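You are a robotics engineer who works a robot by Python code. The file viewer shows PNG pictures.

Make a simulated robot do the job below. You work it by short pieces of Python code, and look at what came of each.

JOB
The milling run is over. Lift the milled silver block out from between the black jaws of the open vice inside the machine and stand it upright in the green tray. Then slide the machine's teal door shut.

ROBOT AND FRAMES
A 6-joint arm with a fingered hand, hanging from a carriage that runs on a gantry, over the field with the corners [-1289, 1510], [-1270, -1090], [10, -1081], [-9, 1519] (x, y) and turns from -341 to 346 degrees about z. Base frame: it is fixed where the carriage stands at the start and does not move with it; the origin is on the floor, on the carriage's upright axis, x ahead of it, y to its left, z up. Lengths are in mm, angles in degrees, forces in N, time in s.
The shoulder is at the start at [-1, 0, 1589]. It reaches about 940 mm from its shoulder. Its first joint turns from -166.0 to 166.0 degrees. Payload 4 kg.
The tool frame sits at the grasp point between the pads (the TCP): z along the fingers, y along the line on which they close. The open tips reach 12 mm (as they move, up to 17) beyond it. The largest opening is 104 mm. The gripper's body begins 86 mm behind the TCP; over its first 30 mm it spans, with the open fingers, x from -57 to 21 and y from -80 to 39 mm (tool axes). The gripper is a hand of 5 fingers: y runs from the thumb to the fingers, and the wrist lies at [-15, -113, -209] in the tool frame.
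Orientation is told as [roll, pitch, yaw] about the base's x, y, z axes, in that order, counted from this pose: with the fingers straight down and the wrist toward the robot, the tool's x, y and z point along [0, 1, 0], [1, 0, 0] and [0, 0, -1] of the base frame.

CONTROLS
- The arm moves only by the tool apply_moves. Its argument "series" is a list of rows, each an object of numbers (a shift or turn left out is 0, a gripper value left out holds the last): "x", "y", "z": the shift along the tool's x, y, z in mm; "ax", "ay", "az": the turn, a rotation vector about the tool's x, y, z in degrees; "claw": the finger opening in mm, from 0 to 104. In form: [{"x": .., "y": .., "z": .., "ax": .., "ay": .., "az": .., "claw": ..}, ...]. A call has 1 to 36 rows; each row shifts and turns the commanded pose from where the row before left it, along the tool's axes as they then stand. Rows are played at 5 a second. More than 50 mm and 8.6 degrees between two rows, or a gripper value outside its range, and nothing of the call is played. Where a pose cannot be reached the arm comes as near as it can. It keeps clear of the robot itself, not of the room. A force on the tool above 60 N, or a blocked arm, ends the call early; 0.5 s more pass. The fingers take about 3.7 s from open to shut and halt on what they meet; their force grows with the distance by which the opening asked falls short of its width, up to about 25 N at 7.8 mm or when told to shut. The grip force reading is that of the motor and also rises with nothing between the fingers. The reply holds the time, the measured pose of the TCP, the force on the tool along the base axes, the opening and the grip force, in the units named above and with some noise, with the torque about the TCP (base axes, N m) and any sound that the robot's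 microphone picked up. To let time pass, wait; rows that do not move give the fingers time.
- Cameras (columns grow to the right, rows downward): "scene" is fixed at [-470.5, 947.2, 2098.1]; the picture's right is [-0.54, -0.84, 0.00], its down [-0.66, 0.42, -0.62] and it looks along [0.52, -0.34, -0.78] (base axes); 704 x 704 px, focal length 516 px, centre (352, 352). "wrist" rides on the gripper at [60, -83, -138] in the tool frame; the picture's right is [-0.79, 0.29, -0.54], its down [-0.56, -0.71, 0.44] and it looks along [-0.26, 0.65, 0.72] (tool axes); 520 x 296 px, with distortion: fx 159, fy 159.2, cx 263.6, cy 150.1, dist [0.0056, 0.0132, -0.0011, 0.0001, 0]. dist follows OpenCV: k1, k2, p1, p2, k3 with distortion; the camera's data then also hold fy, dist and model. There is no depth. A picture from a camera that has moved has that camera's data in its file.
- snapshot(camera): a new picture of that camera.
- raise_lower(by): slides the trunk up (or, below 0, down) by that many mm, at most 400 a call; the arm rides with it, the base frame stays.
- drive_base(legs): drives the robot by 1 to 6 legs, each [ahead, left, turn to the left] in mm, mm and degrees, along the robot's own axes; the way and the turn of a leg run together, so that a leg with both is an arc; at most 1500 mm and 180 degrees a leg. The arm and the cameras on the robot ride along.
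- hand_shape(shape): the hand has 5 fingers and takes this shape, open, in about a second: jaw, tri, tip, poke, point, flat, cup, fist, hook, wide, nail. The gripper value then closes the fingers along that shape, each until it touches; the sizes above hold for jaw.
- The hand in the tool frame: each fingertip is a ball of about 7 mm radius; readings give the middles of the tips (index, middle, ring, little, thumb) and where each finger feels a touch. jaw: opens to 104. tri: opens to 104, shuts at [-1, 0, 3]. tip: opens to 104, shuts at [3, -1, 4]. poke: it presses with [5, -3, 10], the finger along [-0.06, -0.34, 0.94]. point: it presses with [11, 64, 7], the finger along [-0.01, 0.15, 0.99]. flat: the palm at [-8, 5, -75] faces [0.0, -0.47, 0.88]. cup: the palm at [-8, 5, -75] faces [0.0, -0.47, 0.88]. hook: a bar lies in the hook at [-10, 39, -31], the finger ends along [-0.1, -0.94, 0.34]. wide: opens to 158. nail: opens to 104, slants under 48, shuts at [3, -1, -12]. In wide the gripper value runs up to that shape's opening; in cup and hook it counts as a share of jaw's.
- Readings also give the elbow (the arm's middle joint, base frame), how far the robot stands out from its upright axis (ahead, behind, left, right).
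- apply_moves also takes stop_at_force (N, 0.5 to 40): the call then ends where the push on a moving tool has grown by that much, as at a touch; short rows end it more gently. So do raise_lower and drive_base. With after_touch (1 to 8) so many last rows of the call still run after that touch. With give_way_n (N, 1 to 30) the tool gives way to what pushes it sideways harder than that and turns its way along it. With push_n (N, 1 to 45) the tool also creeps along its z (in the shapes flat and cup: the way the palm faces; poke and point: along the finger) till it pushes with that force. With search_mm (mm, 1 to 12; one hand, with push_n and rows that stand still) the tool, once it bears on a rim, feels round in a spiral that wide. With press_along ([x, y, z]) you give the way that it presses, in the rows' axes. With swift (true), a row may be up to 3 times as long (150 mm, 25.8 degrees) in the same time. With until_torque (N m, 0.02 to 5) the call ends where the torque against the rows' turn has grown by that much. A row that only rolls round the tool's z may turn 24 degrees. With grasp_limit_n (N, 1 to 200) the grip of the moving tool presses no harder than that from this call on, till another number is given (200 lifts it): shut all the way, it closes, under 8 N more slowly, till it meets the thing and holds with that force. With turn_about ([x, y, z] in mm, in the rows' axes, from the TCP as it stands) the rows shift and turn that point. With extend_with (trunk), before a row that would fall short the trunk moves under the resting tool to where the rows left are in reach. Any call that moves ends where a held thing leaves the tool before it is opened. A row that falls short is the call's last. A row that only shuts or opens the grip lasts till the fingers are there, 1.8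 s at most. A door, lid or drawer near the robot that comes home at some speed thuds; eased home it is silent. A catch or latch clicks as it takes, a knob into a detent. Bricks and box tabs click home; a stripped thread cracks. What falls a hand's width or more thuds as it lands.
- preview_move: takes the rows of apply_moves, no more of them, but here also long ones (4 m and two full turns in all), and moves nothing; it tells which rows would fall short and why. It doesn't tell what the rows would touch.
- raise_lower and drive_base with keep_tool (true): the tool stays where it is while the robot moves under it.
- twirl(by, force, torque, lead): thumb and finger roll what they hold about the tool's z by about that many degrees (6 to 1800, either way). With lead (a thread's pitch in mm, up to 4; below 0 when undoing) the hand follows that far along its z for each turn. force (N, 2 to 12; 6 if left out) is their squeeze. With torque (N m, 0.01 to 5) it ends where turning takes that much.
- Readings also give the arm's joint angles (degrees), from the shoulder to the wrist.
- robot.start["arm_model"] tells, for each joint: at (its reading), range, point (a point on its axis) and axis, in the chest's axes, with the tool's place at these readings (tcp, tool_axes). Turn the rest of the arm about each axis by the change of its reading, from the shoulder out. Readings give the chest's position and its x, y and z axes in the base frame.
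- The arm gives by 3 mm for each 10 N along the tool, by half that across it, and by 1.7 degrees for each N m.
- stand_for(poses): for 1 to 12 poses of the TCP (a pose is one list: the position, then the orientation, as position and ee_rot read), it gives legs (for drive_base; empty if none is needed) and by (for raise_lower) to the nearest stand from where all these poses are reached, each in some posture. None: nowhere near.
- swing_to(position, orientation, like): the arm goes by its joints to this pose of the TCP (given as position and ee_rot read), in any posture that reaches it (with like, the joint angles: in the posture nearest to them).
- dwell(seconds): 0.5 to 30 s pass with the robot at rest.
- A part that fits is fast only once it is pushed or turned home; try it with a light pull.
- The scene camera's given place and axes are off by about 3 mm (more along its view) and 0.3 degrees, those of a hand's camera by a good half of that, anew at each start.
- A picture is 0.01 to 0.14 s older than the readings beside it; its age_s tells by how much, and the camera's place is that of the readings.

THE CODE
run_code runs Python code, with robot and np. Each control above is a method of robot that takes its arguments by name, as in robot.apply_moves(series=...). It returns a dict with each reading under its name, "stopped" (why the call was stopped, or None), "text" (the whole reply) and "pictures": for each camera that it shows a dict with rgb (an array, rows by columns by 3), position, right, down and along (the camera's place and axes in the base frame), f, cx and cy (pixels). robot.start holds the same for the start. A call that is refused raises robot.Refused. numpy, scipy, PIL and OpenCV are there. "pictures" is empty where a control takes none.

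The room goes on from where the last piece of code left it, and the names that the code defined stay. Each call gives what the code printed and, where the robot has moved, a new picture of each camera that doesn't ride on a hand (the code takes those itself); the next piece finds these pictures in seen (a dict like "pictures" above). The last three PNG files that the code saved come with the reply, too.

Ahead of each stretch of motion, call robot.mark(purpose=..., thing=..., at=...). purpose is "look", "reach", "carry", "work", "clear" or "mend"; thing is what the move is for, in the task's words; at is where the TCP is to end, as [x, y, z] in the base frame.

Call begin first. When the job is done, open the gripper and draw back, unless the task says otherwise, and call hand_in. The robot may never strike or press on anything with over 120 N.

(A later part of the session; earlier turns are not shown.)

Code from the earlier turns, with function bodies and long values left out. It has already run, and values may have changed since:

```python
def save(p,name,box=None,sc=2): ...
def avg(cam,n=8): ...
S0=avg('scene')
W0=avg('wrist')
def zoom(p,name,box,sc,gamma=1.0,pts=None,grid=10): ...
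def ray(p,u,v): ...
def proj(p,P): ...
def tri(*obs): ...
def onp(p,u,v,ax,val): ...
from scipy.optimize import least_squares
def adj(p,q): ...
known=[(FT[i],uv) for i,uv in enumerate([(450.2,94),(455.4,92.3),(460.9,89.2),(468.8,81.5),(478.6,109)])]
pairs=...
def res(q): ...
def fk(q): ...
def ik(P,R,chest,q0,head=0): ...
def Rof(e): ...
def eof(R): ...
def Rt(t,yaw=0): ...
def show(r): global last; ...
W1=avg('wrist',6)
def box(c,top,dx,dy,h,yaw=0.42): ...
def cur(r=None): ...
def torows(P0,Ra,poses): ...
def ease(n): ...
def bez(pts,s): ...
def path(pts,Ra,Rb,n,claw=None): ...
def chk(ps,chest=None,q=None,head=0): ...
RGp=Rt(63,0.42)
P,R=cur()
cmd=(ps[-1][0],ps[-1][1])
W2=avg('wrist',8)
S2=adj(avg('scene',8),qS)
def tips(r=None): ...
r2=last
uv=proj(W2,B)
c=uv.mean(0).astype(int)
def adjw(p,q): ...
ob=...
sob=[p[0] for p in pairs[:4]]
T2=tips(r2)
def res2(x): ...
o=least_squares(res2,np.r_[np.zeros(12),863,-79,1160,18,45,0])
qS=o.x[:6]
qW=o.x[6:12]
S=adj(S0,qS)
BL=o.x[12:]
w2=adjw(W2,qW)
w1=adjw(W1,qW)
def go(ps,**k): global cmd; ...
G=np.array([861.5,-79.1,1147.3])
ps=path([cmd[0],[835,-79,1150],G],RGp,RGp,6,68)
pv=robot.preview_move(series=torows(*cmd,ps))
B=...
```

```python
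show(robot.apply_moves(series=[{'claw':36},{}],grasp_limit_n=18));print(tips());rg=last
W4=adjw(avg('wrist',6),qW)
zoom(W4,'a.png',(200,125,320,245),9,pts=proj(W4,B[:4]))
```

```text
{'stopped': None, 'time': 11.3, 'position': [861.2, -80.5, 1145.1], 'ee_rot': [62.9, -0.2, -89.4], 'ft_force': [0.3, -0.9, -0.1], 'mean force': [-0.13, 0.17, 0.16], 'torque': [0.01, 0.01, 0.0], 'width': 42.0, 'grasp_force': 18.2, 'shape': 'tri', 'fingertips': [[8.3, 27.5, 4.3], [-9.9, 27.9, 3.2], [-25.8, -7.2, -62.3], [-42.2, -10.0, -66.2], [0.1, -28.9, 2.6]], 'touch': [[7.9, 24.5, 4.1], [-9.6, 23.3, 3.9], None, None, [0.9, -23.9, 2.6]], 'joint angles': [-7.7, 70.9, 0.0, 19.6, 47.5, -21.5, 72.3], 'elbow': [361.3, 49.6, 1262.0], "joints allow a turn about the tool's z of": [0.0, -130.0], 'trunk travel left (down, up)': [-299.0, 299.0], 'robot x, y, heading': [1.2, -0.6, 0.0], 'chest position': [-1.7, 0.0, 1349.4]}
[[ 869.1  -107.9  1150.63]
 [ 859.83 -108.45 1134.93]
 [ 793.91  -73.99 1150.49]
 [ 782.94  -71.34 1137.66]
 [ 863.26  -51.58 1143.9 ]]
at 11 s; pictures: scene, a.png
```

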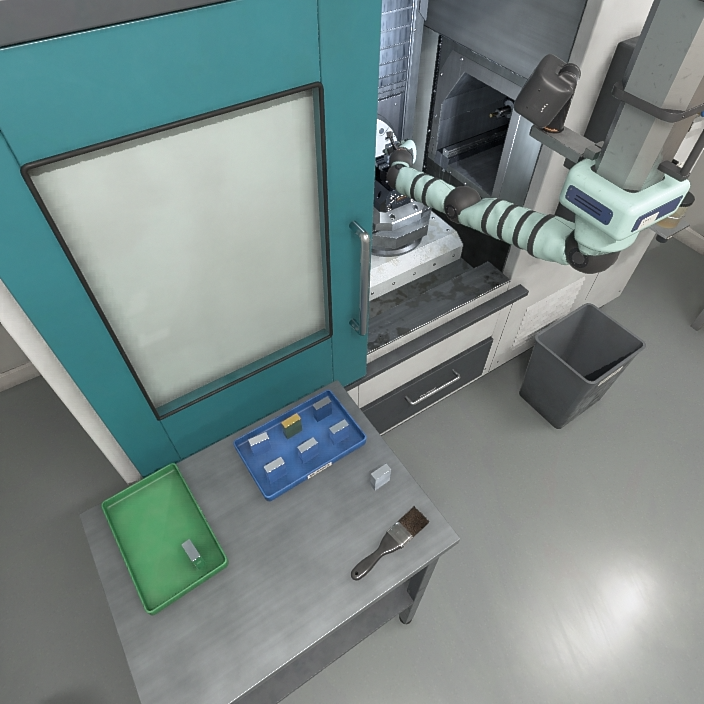

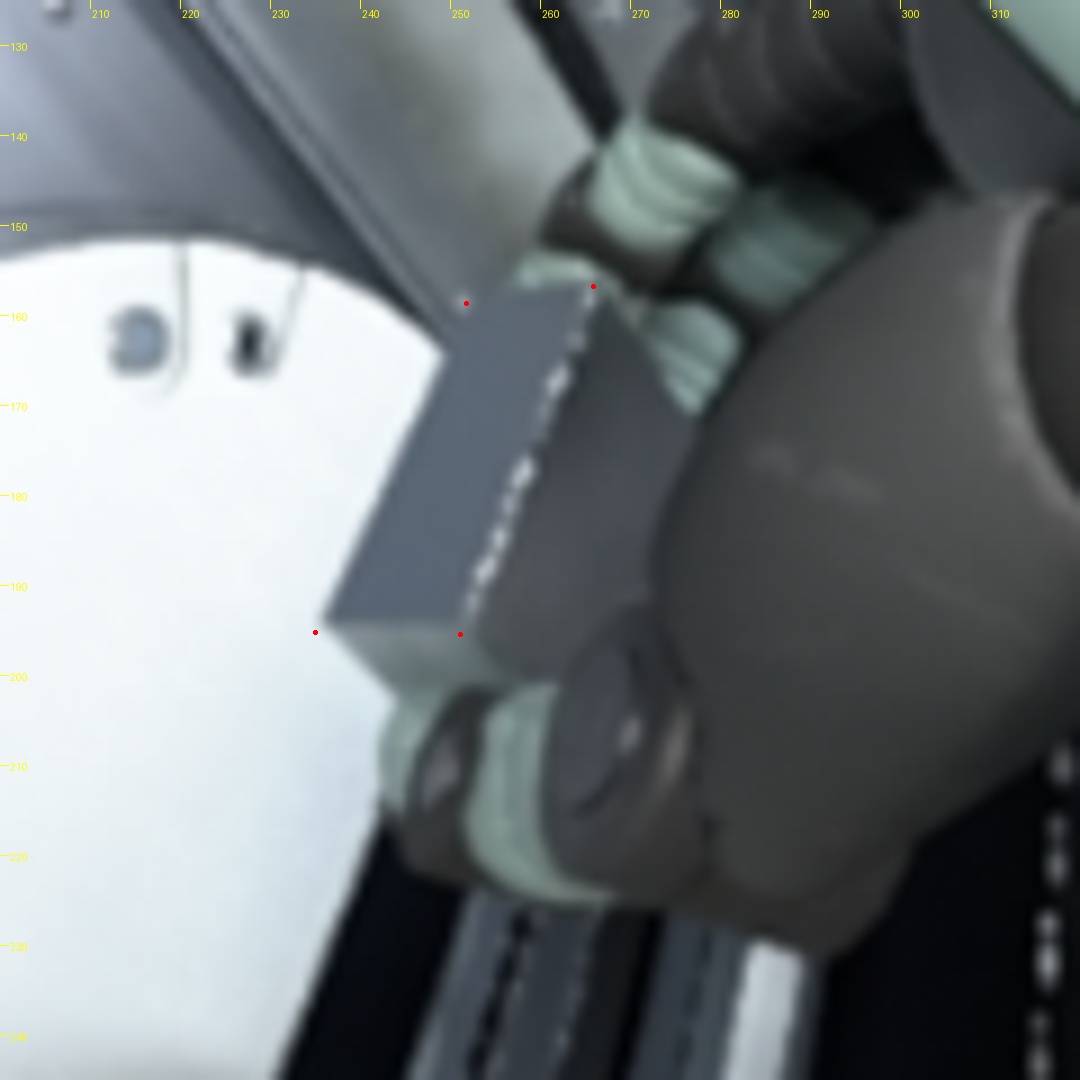

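```python
for xd in (350,370,390):
    a=onp(S,352,224.5,0,xd);b=onp(S,352,321.5,0,xd);print(xd,a,onp(S,365,237,1,a[1]),b,onp(S,362.5,332.5,1,b[1]))
P0=cmd[0].copy()
ps=[(P0+[0,0,h],RGp) for h in (3,9,17,27,38)]
ps+=[(bez([P0+[0,0,38],P0+[0,0,70],P0+[-40,0,70],P0+[-120,0,70]],s),RGp) for s in (.15,.32,.5,.66,.8,.91,.975,1)]
pv=robot.preview_move(series=torows(*cmd,ps));print(pv['text'])
if 'every row is in reach' in pv['text']:
    robot.mark(purpose="carry",thing="milled silver block",at=ps[-1][0].tolist())
    go(ps)
    W5=adjw(avg('wrist',6),qW);S5=adj(avg('scene',8),qS)
    Pg,Rg=cur(rg);Bt=(box(BL[:2]+[0,-.8],BL[2],BL[3],BL[4],66)-Pg)@Rg
    P,R=cur();Bw=P+Bt@R.T
    zoom(W5,'a.png',(200,125,320,245),9,pts=proj(W5,Bw)); zoom(S5,'b.png',(370,100,470,200),10,pts=proj(S5,Bw))
```

```text
350 [ 350.   415.7 1355.3] [ 295.8  415.7 1355.8] [ 350.   414.1 1021.1] [ 296.5  414.1 1025.8]
370 [ 370.   402.7 1337.1] [ 314.5  402.7 1337.6] [370.  401.1 994.7] [315.2 401.1 999.6]
390 [ 390.   389.8 1319. ] [ 333.1  389.8 1319.5] [390.  388.1 968.4] [333.9 388.1 973.3]
every row is in reach
fingertips at the last pose, as now bent (base frame): [[749.0, -107.0, 1222.0], [741.0, -107.0, 1206.0], [675.0, -72.0, 1222.0], [663.0, -69.0, 1210.0], [744.0, -50.0, 1215.0]]
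{'stopped': None, 'time': 14.3, 'position': [742.8, -80.0, 1215.5], 'ee_rot': [63.1, -0.1, -89.8], 'ft_force': [0.1, 0.4, -1.7], 'torque': [-0.03, -0.01, 0.03], 'width': 41.2, 'grasp_force': 16.3, 'shape': 'tri', 'fingertips': [[8.3, 27.5, 4.3], [-9.9, 27.9, 3.2], [-27.1, -3.9, -64.7], [-41.8, -8.1, -70.0], [0.1, -28.9, 2.6]], 'touch': [[8.0, 24.0, 4.2], [-9.5, 24.6, 4.3], None, None, [0.3, -24.9, 3.4]], 'joint angles': [-11.4, 52.4, 0.0, 79.1, 74.9, -41.0, 29.5], 'elbow': [313.2, 65.6, 1148.2], "joints allow a turn about the tool's z of": [10.0, -180.0], 'trunk travel left (down, up)': [-299.0, 299.0], 'robot x, y, heading': [1.2, -0.6, 0.0], 'chest position': [-1.8, 0.0, 1349.4]}
at 14 s; pictures: scene, a.png, b.png
```

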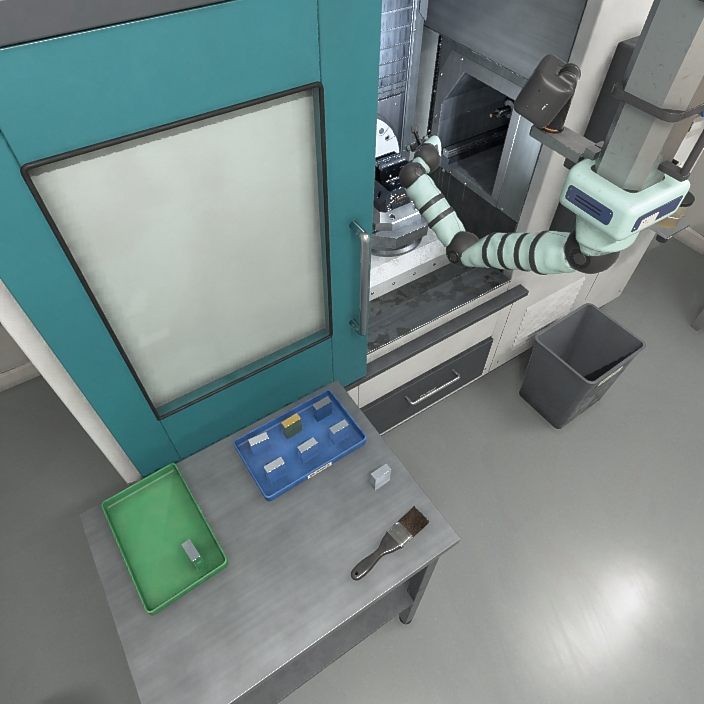

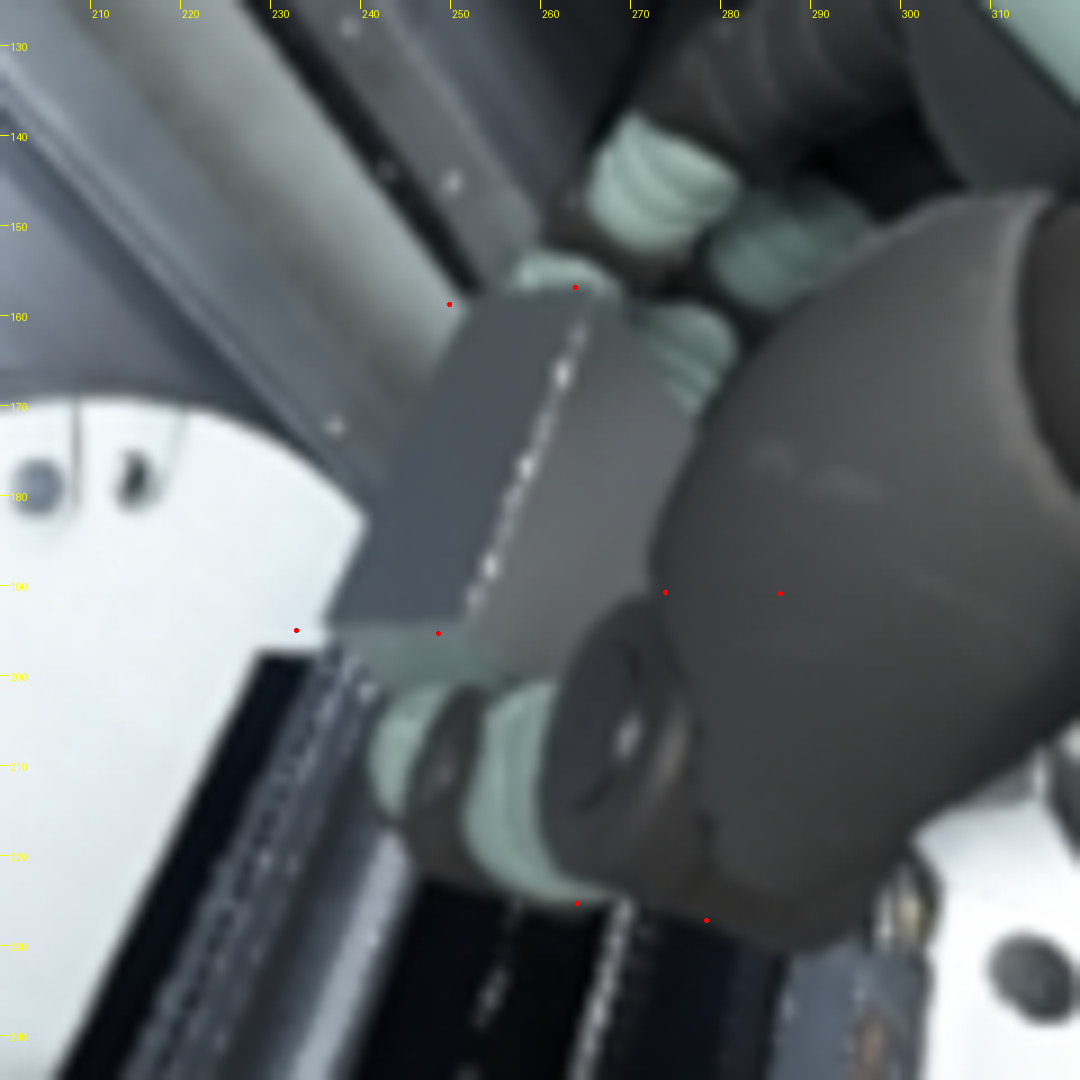

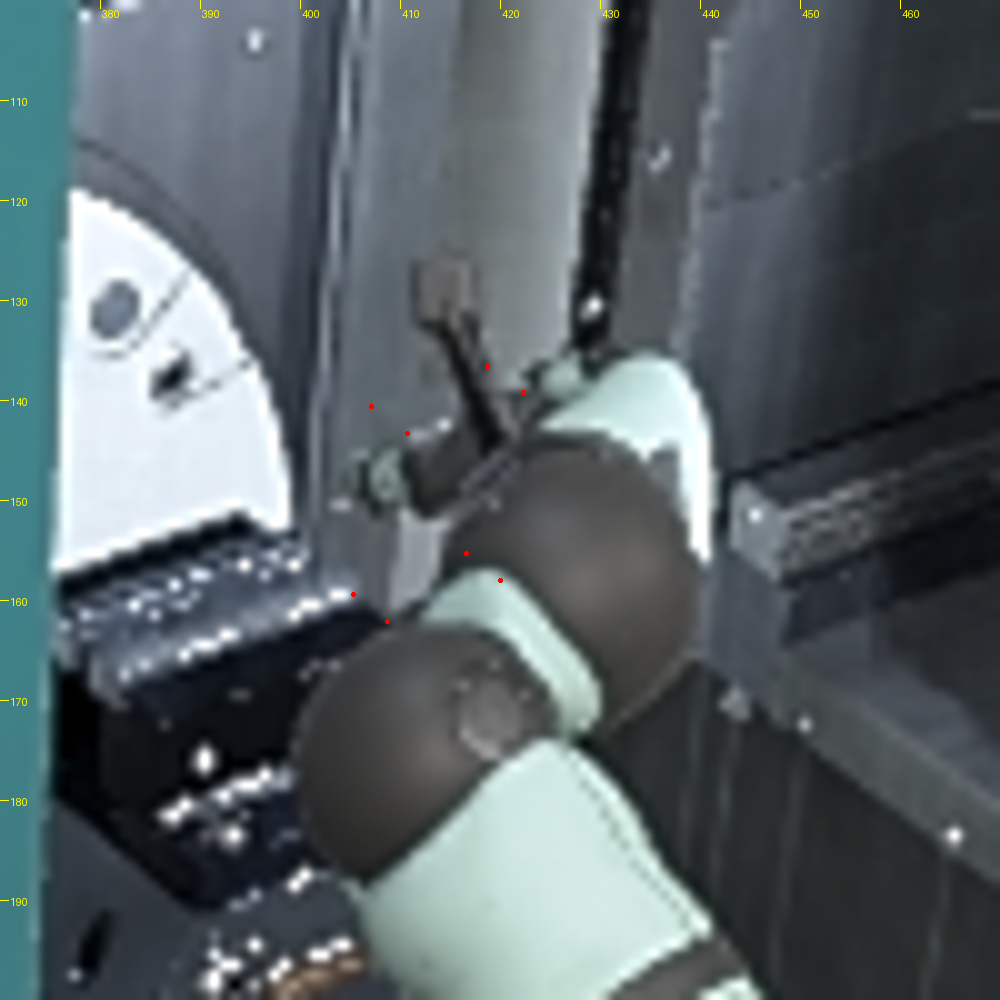

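```python
robot.mark(purpose="carry",thing="milled silver block",at=[178,1105,1215])
show(robot.drive_base(legs=[[-530,130,0],[-35,1055,0]]))
cmd=cur()
W6=adjw(avg('wrist',8),qW);S6=adj(avg('scene',8),qS)
zoom(W6,'a.png',(0,0,520,296),3,0.9,grid=20)
```

```text
{'stopped': None, 'time': 22.5, 'position': [169.1, 1112.3, 1215.5], 'ee_rot': [62.9, -0.3, -89.1], 'ft_force': [0.6, 0.2, -0.7], 'torque': [0.03, -0.04, 0.03], 'width': 41.2, 'grasp_force': 16.4, 'shape': 'tri', 'fingertips': [[8.3, 27.5, 4.3], [-9.9, 27.9, 3.2], [-27.1, -3.9, -64.7], [-41.8, -8.1, -70.0], [0.1, -28.9, 2.6]], 'touch': [[8.7, 23.5, 4.4], [-10.0, 23.3, 4.2], None, None, [0.1, -24.5, 2.2]], 'joint angles': [-11.4, 52.4, 0.0, 79.1, 75.0, -41.0, 29.4], 'elbow': [-260.3, 1248.3, 1150.9], 'trunk travel left (down, up)': [-299.0, 299.0], 'robot x, y, heading': [-571.7, 1182.9, 0.6], 'chest position': [-572.5, 1184.8, 1350.2]}
at 22 s; pictures: scene, a.png
```

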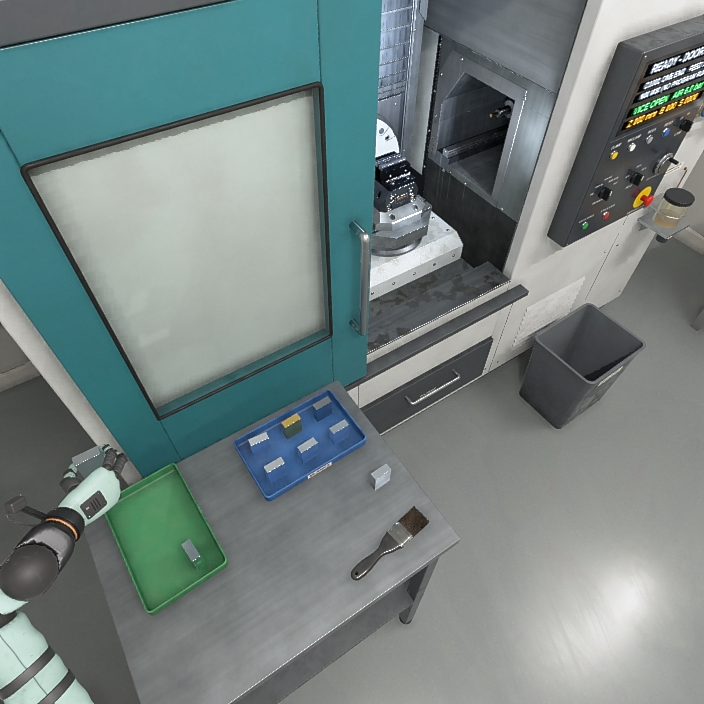

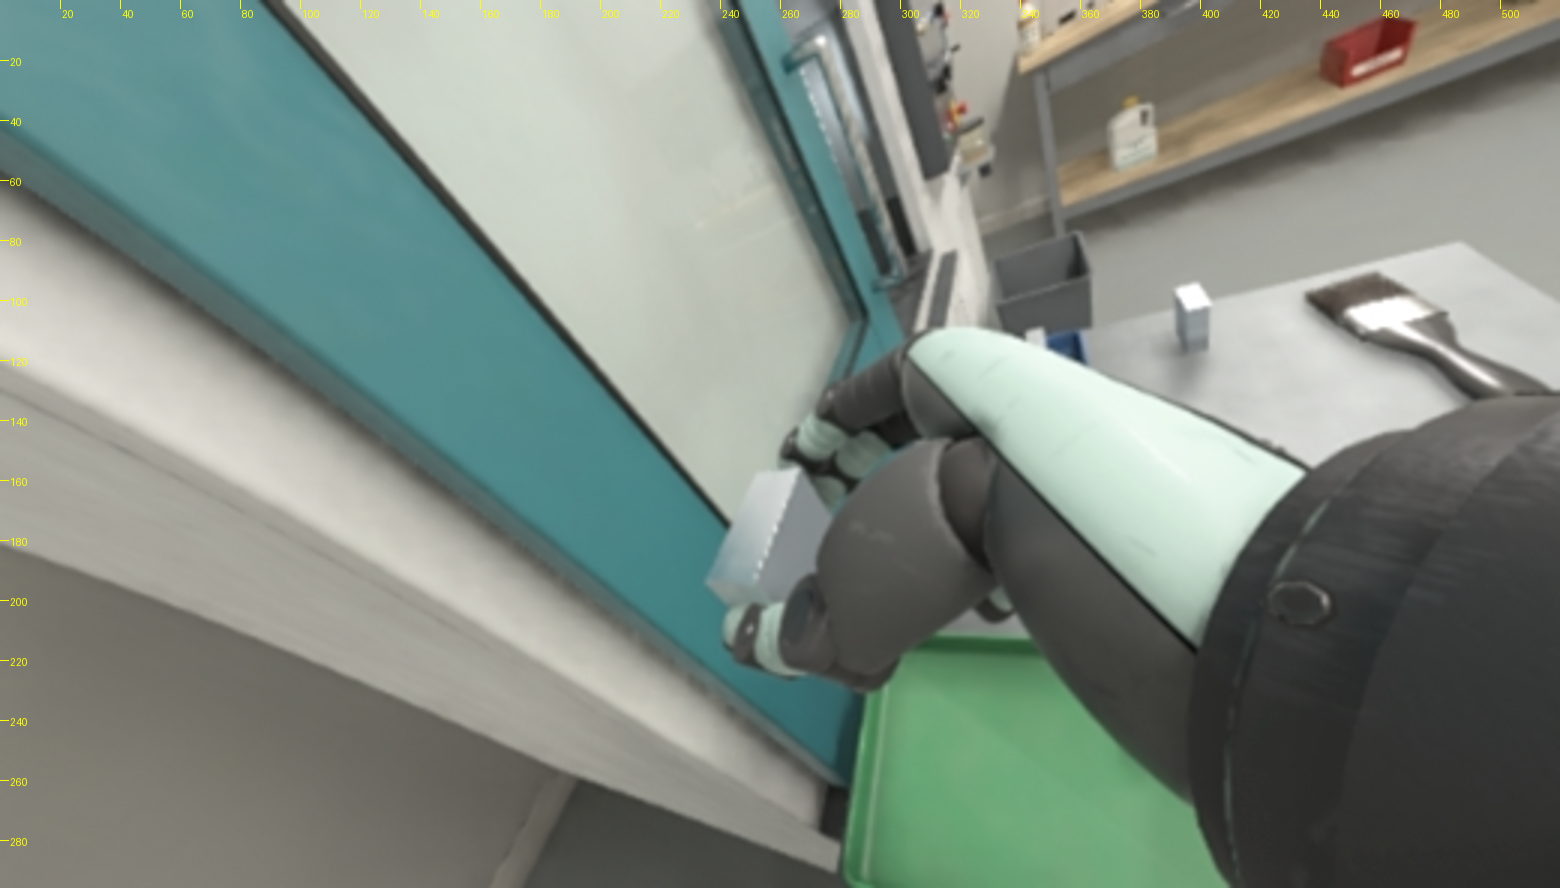

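```python
r6=last
print('table corner',tri((S,459.5,540),(W6,1461/3,241/3)))
print('tray corner',tri((S,101.5,503.5),(W6,843/3,884/3)))
print('handle',tri((S,365,237),(W6,822/3,42/3)),tri((S,352,224.5),(W6,790/3,62/3)),tri((S,352,321.5),(W6,878/3,285/3)))
P,R=cur();Bw=P+Bt@R.T
zoom(W6,'a.png',(245,0,340,115),10); zoom(W6,'b.png',(380,70,500,135),9); zoom(S6,'c.png',(40,425,150,535),9,pts=np.r_[proj(S6,Bw),proj(S6,tips()[[0,4]])])
```

```text
table corner (array([-257.4,  502.6,  877. ]), [2.5, 2.5])
tray corner (array([ 268.4, 1182.5,  901.5]), [0.3, 0.3])
handle (array([ 309.6,  403.9, 1338.4]), [2.9, 2.9]) (array([ 359.1,  406.4, 1341.2]), [4.5, 4.5]) (array([ 358.7,  406.2, 1002.9]), [4.1, 4.1])
at 22 s; pictures: a.png, b.png, c.png
```

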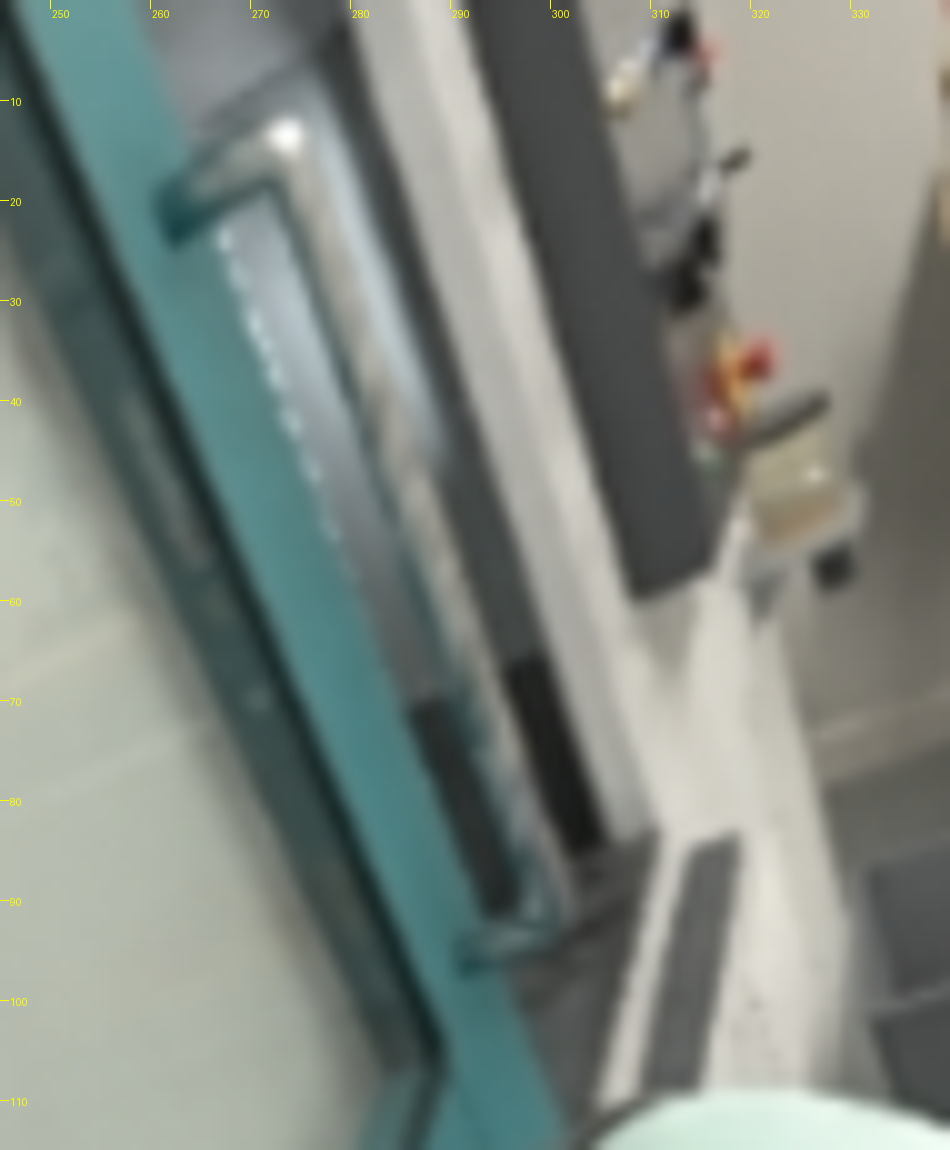

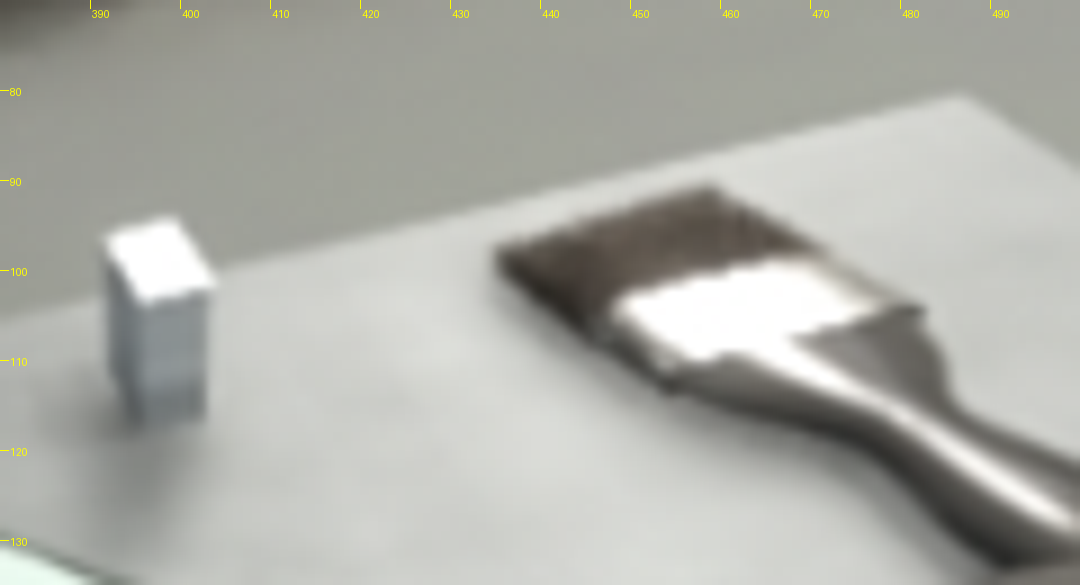

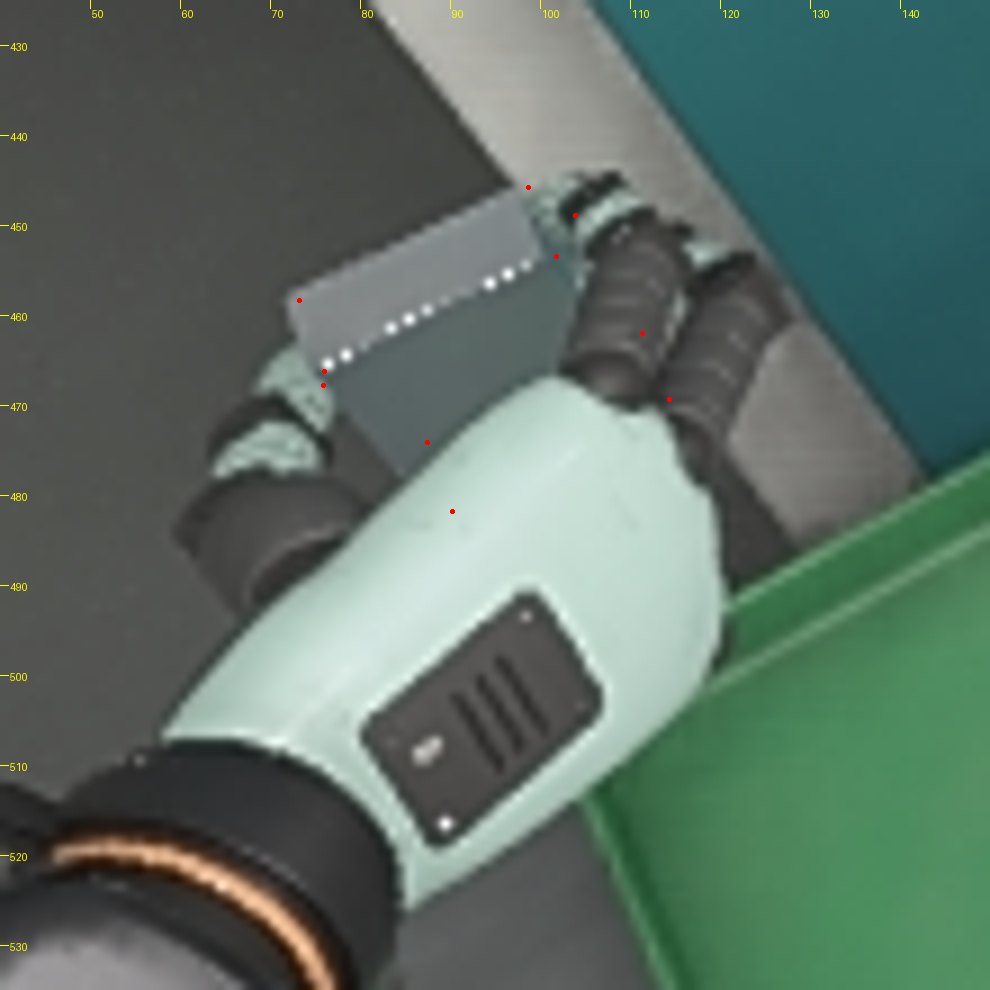

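```python
RP=Rt(63,0.8)
T=np.array([168,1095,950.])
ps=path([cmd[0],[168,1095,1080],T],cmd[1],RP,11);chk(ps[-2:]+[(T-[0,0,25],RP)])
pv=robot.preview_move(series=torows(*cmd,ps+[(T-[0,0,30],RP)]));print(pv['text'])
if 'every row is in reach' in pv['text']:
    robot.mark(purpose="carry",thing="milled silver block",at=[168,1095,930])
    go(ps)
    W7=adjw(avg('wrist',8),qW);S7=adj(avg('scene',8),qS)
    P,R=cur();Bw=P+Bt@R.T
    zoom(W7,'a.png',(0,0,520,296),3,0.9,grid=20);zoom(S7,'b.png',(70,450,240,625),6,pts=proj(S7,Bw))
```

```text
[ 168. 1095.  963.] [ -8.  35.   0.  59.  49. -24.  70.] 0.0 elb [-331. 1220. 1062.] j5 [ -86. 1257. 1041.] wr [ -27. 1206. 1045.]
[ 168. 1095.  950.] [ -8.  35.   0.  57.  48. -22.  72.] 0.0 elb [-331. 1220. 1062.] j5 [ -87. 1256. 1030.] wr [ -27. 1206. 1032.]
[ 168. 1095.  925.] [ -8.  35.   0.  51.  47. -19.  76.] 0.0 elb [-328. 1220. 1064.] j5 [ -88. 1254. 1010.] wr [ -27. 1206. 1007.]
every row is in reach
fingertips at the last pose, as now bent (base frame): [[177.0, 1069.0, 926.0], [168.0, 1069.0, 910.0], [99.0, 1100.0, 926.0], [87.0, 1104.0, 914.0], [171.0, 1126.0, 919.0]]
{'stopped': None, 'time': 25.1, 'position': [167.9, 1096.4, 950.1], 'ee_rot': [63.2, 0.2, -89.1], 'ft_force': [-0.1, -0.1, -1.8], 'torque': [0.03, 0.03, 0.02], 'width': 41.2, 'grasp_force': 16.9, 'shape': 'tri', 'fingertips': [[8.3, 27.5, 4.3], [-9.9, 27.9, 3.2], [-27.1, -3.9, -64.7], [-41.8, -8.1, -70.0], [0.1, -28.9, 2.6]], 'touch': [[8.3, 23.7, 4.1], [-9.9, 23.6, 4.2], None, None, [-0.4, -24.4, 3.3]], 'joint angles': [-7.8, 34.8, 0.0, 56.7, 48.1, -22.2, 72.2], 'elbow': [-330.0, 1219.9, 1062.9], "joints allow a turn about the tool's z of": [70.0, -260.0], 'trunk travel left (down, up)': [-299.0, 299.0], 'robot x, y, heading': [-571.7, 1183.1, 0.6], 'chest position':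 [-572.5, 1185.1, 1350.2]}
at 25 s; pictures: scene, a.png, b.png
```

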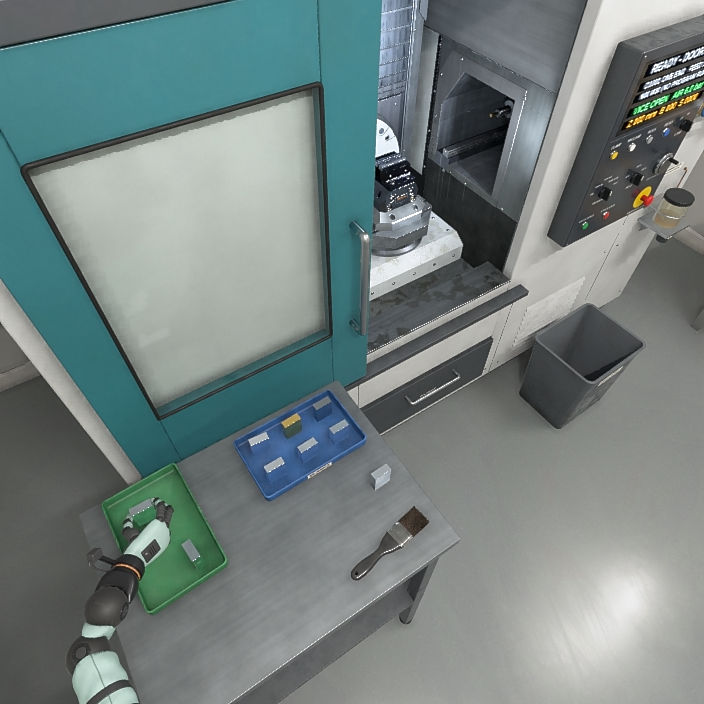

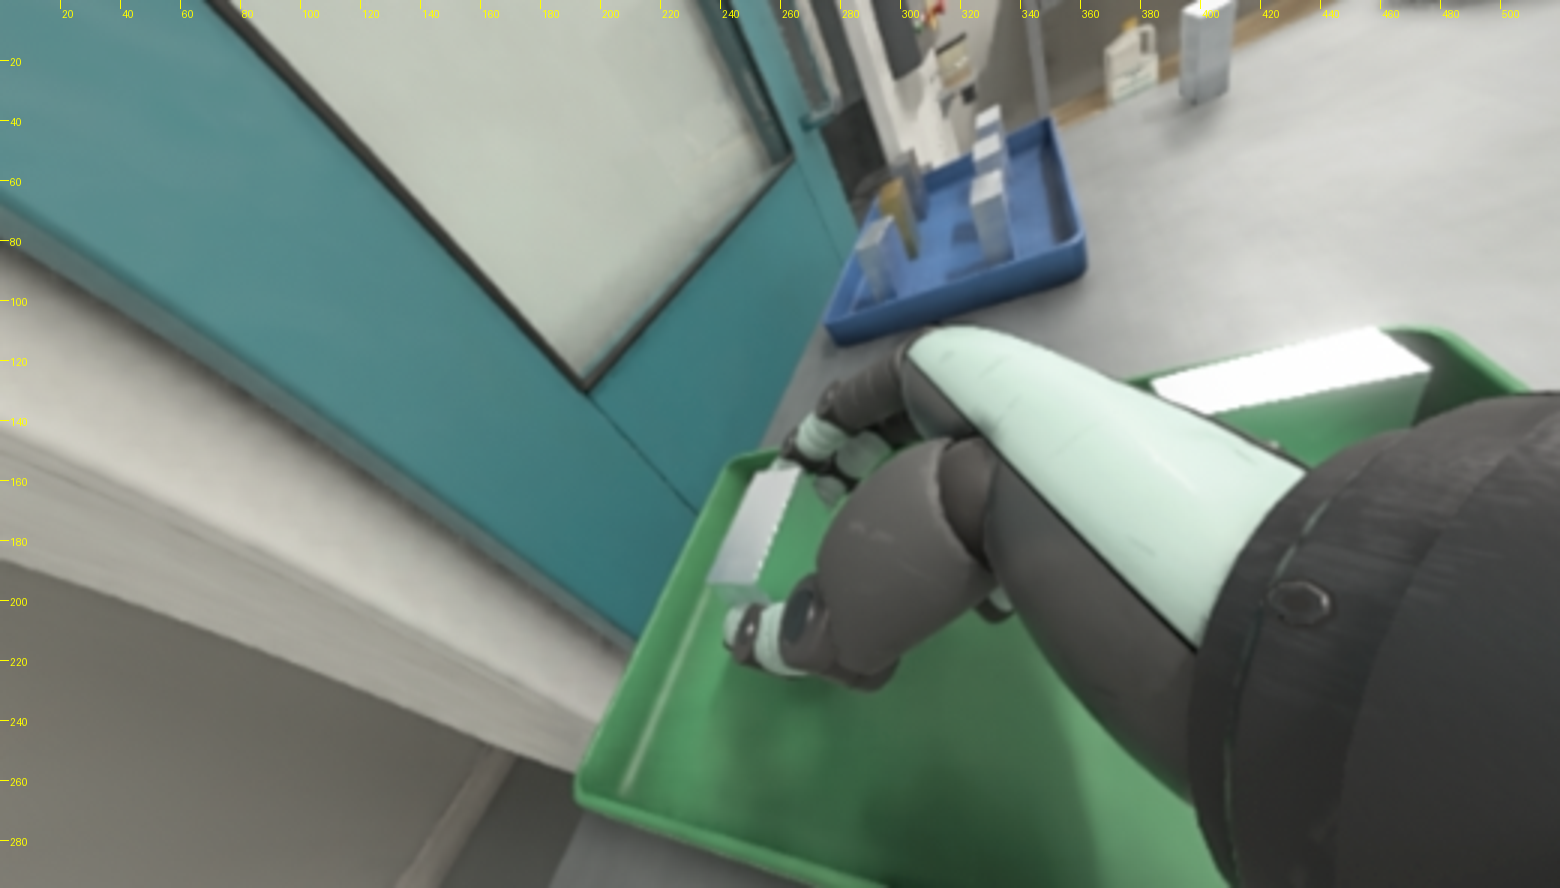

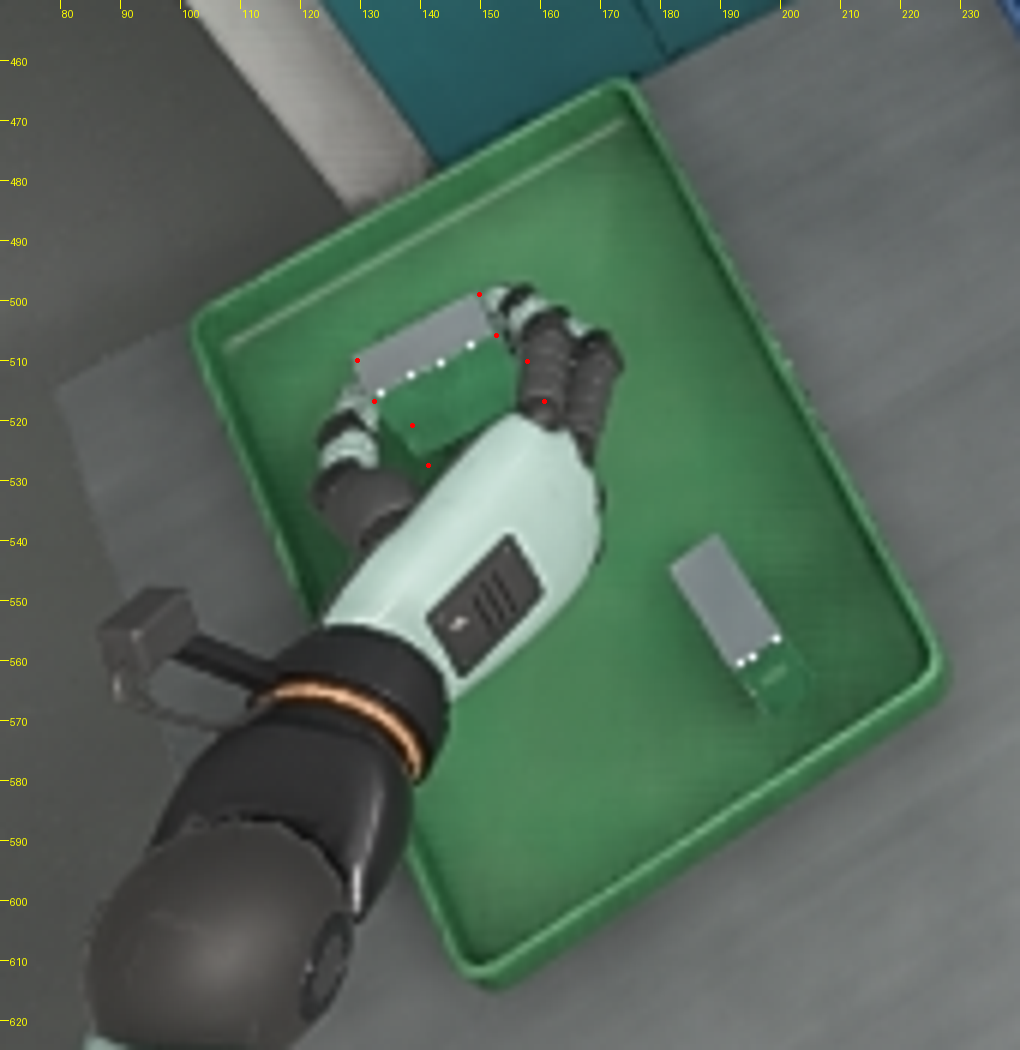

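```python
r7=last
ps=[(T-[0,0,h],RP) for h in [4,8,12]+list(np.arange(14,35,2))]
go(ps,stop_at_force=3)
W8=adjw(avg('wrist',6),qW);S8=adj(avg('scene',6),qS)
zoom(W8,'a.png',(200,125,320,245),9);zoom(S8,'b.png',(70,450,240,625),6)
```

```text
{'stopped': "stopped in row 11: the force on the tool changed by as much as was asked; the commanded pose now lies on the row's line, as far along as the tool got", 'time': 27.7, 'position': [168.4, 1096.1, 928.6], 'ee_rot': [63.2, 0.1, -89.1], 'ft_force': [-0.6, 0.2, 0.2], 'torque': [-0.06, 0.0, 0.05], 'width': 41.4, 'grasp_force': 17.3, 'shape': 'tri', 'fingertips': [[8.3, 27.5, 4.3], [-9.9, 27.5, 2.7], [-27.1, -3.9, -64.7], [-41.8, -8.1, -70.0], [0.1, -28.9, 2.6]], 'touch': [[7.5, 24.5, 3.4], [-10.0, 22.8, 2.8], None, None, [0.3, -25.2, 3.2]], 'joint angles': [-7.6, 35.3, 0.0, 51.6, 46.6, -19.0, 75.7], 'elbow': [-329.9, 1220.9, 1062.6], "joints allow a turn about the tool's z of": [80.0, -120.0], 'trunk travel left (down, up)': [-299.0, 299.0], 'robot x, y, heading': [-571.7, 1183.1, 0.6], 'chest position': [-572.4, 1185.1, 1350.2], 'stopped in row 11': "the force on the tool changed by as much as was asked; the commanded pose now lies on the row's line, as far along as the tool got"}
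at 28 s; pictures: scene, a.png, b.png
```

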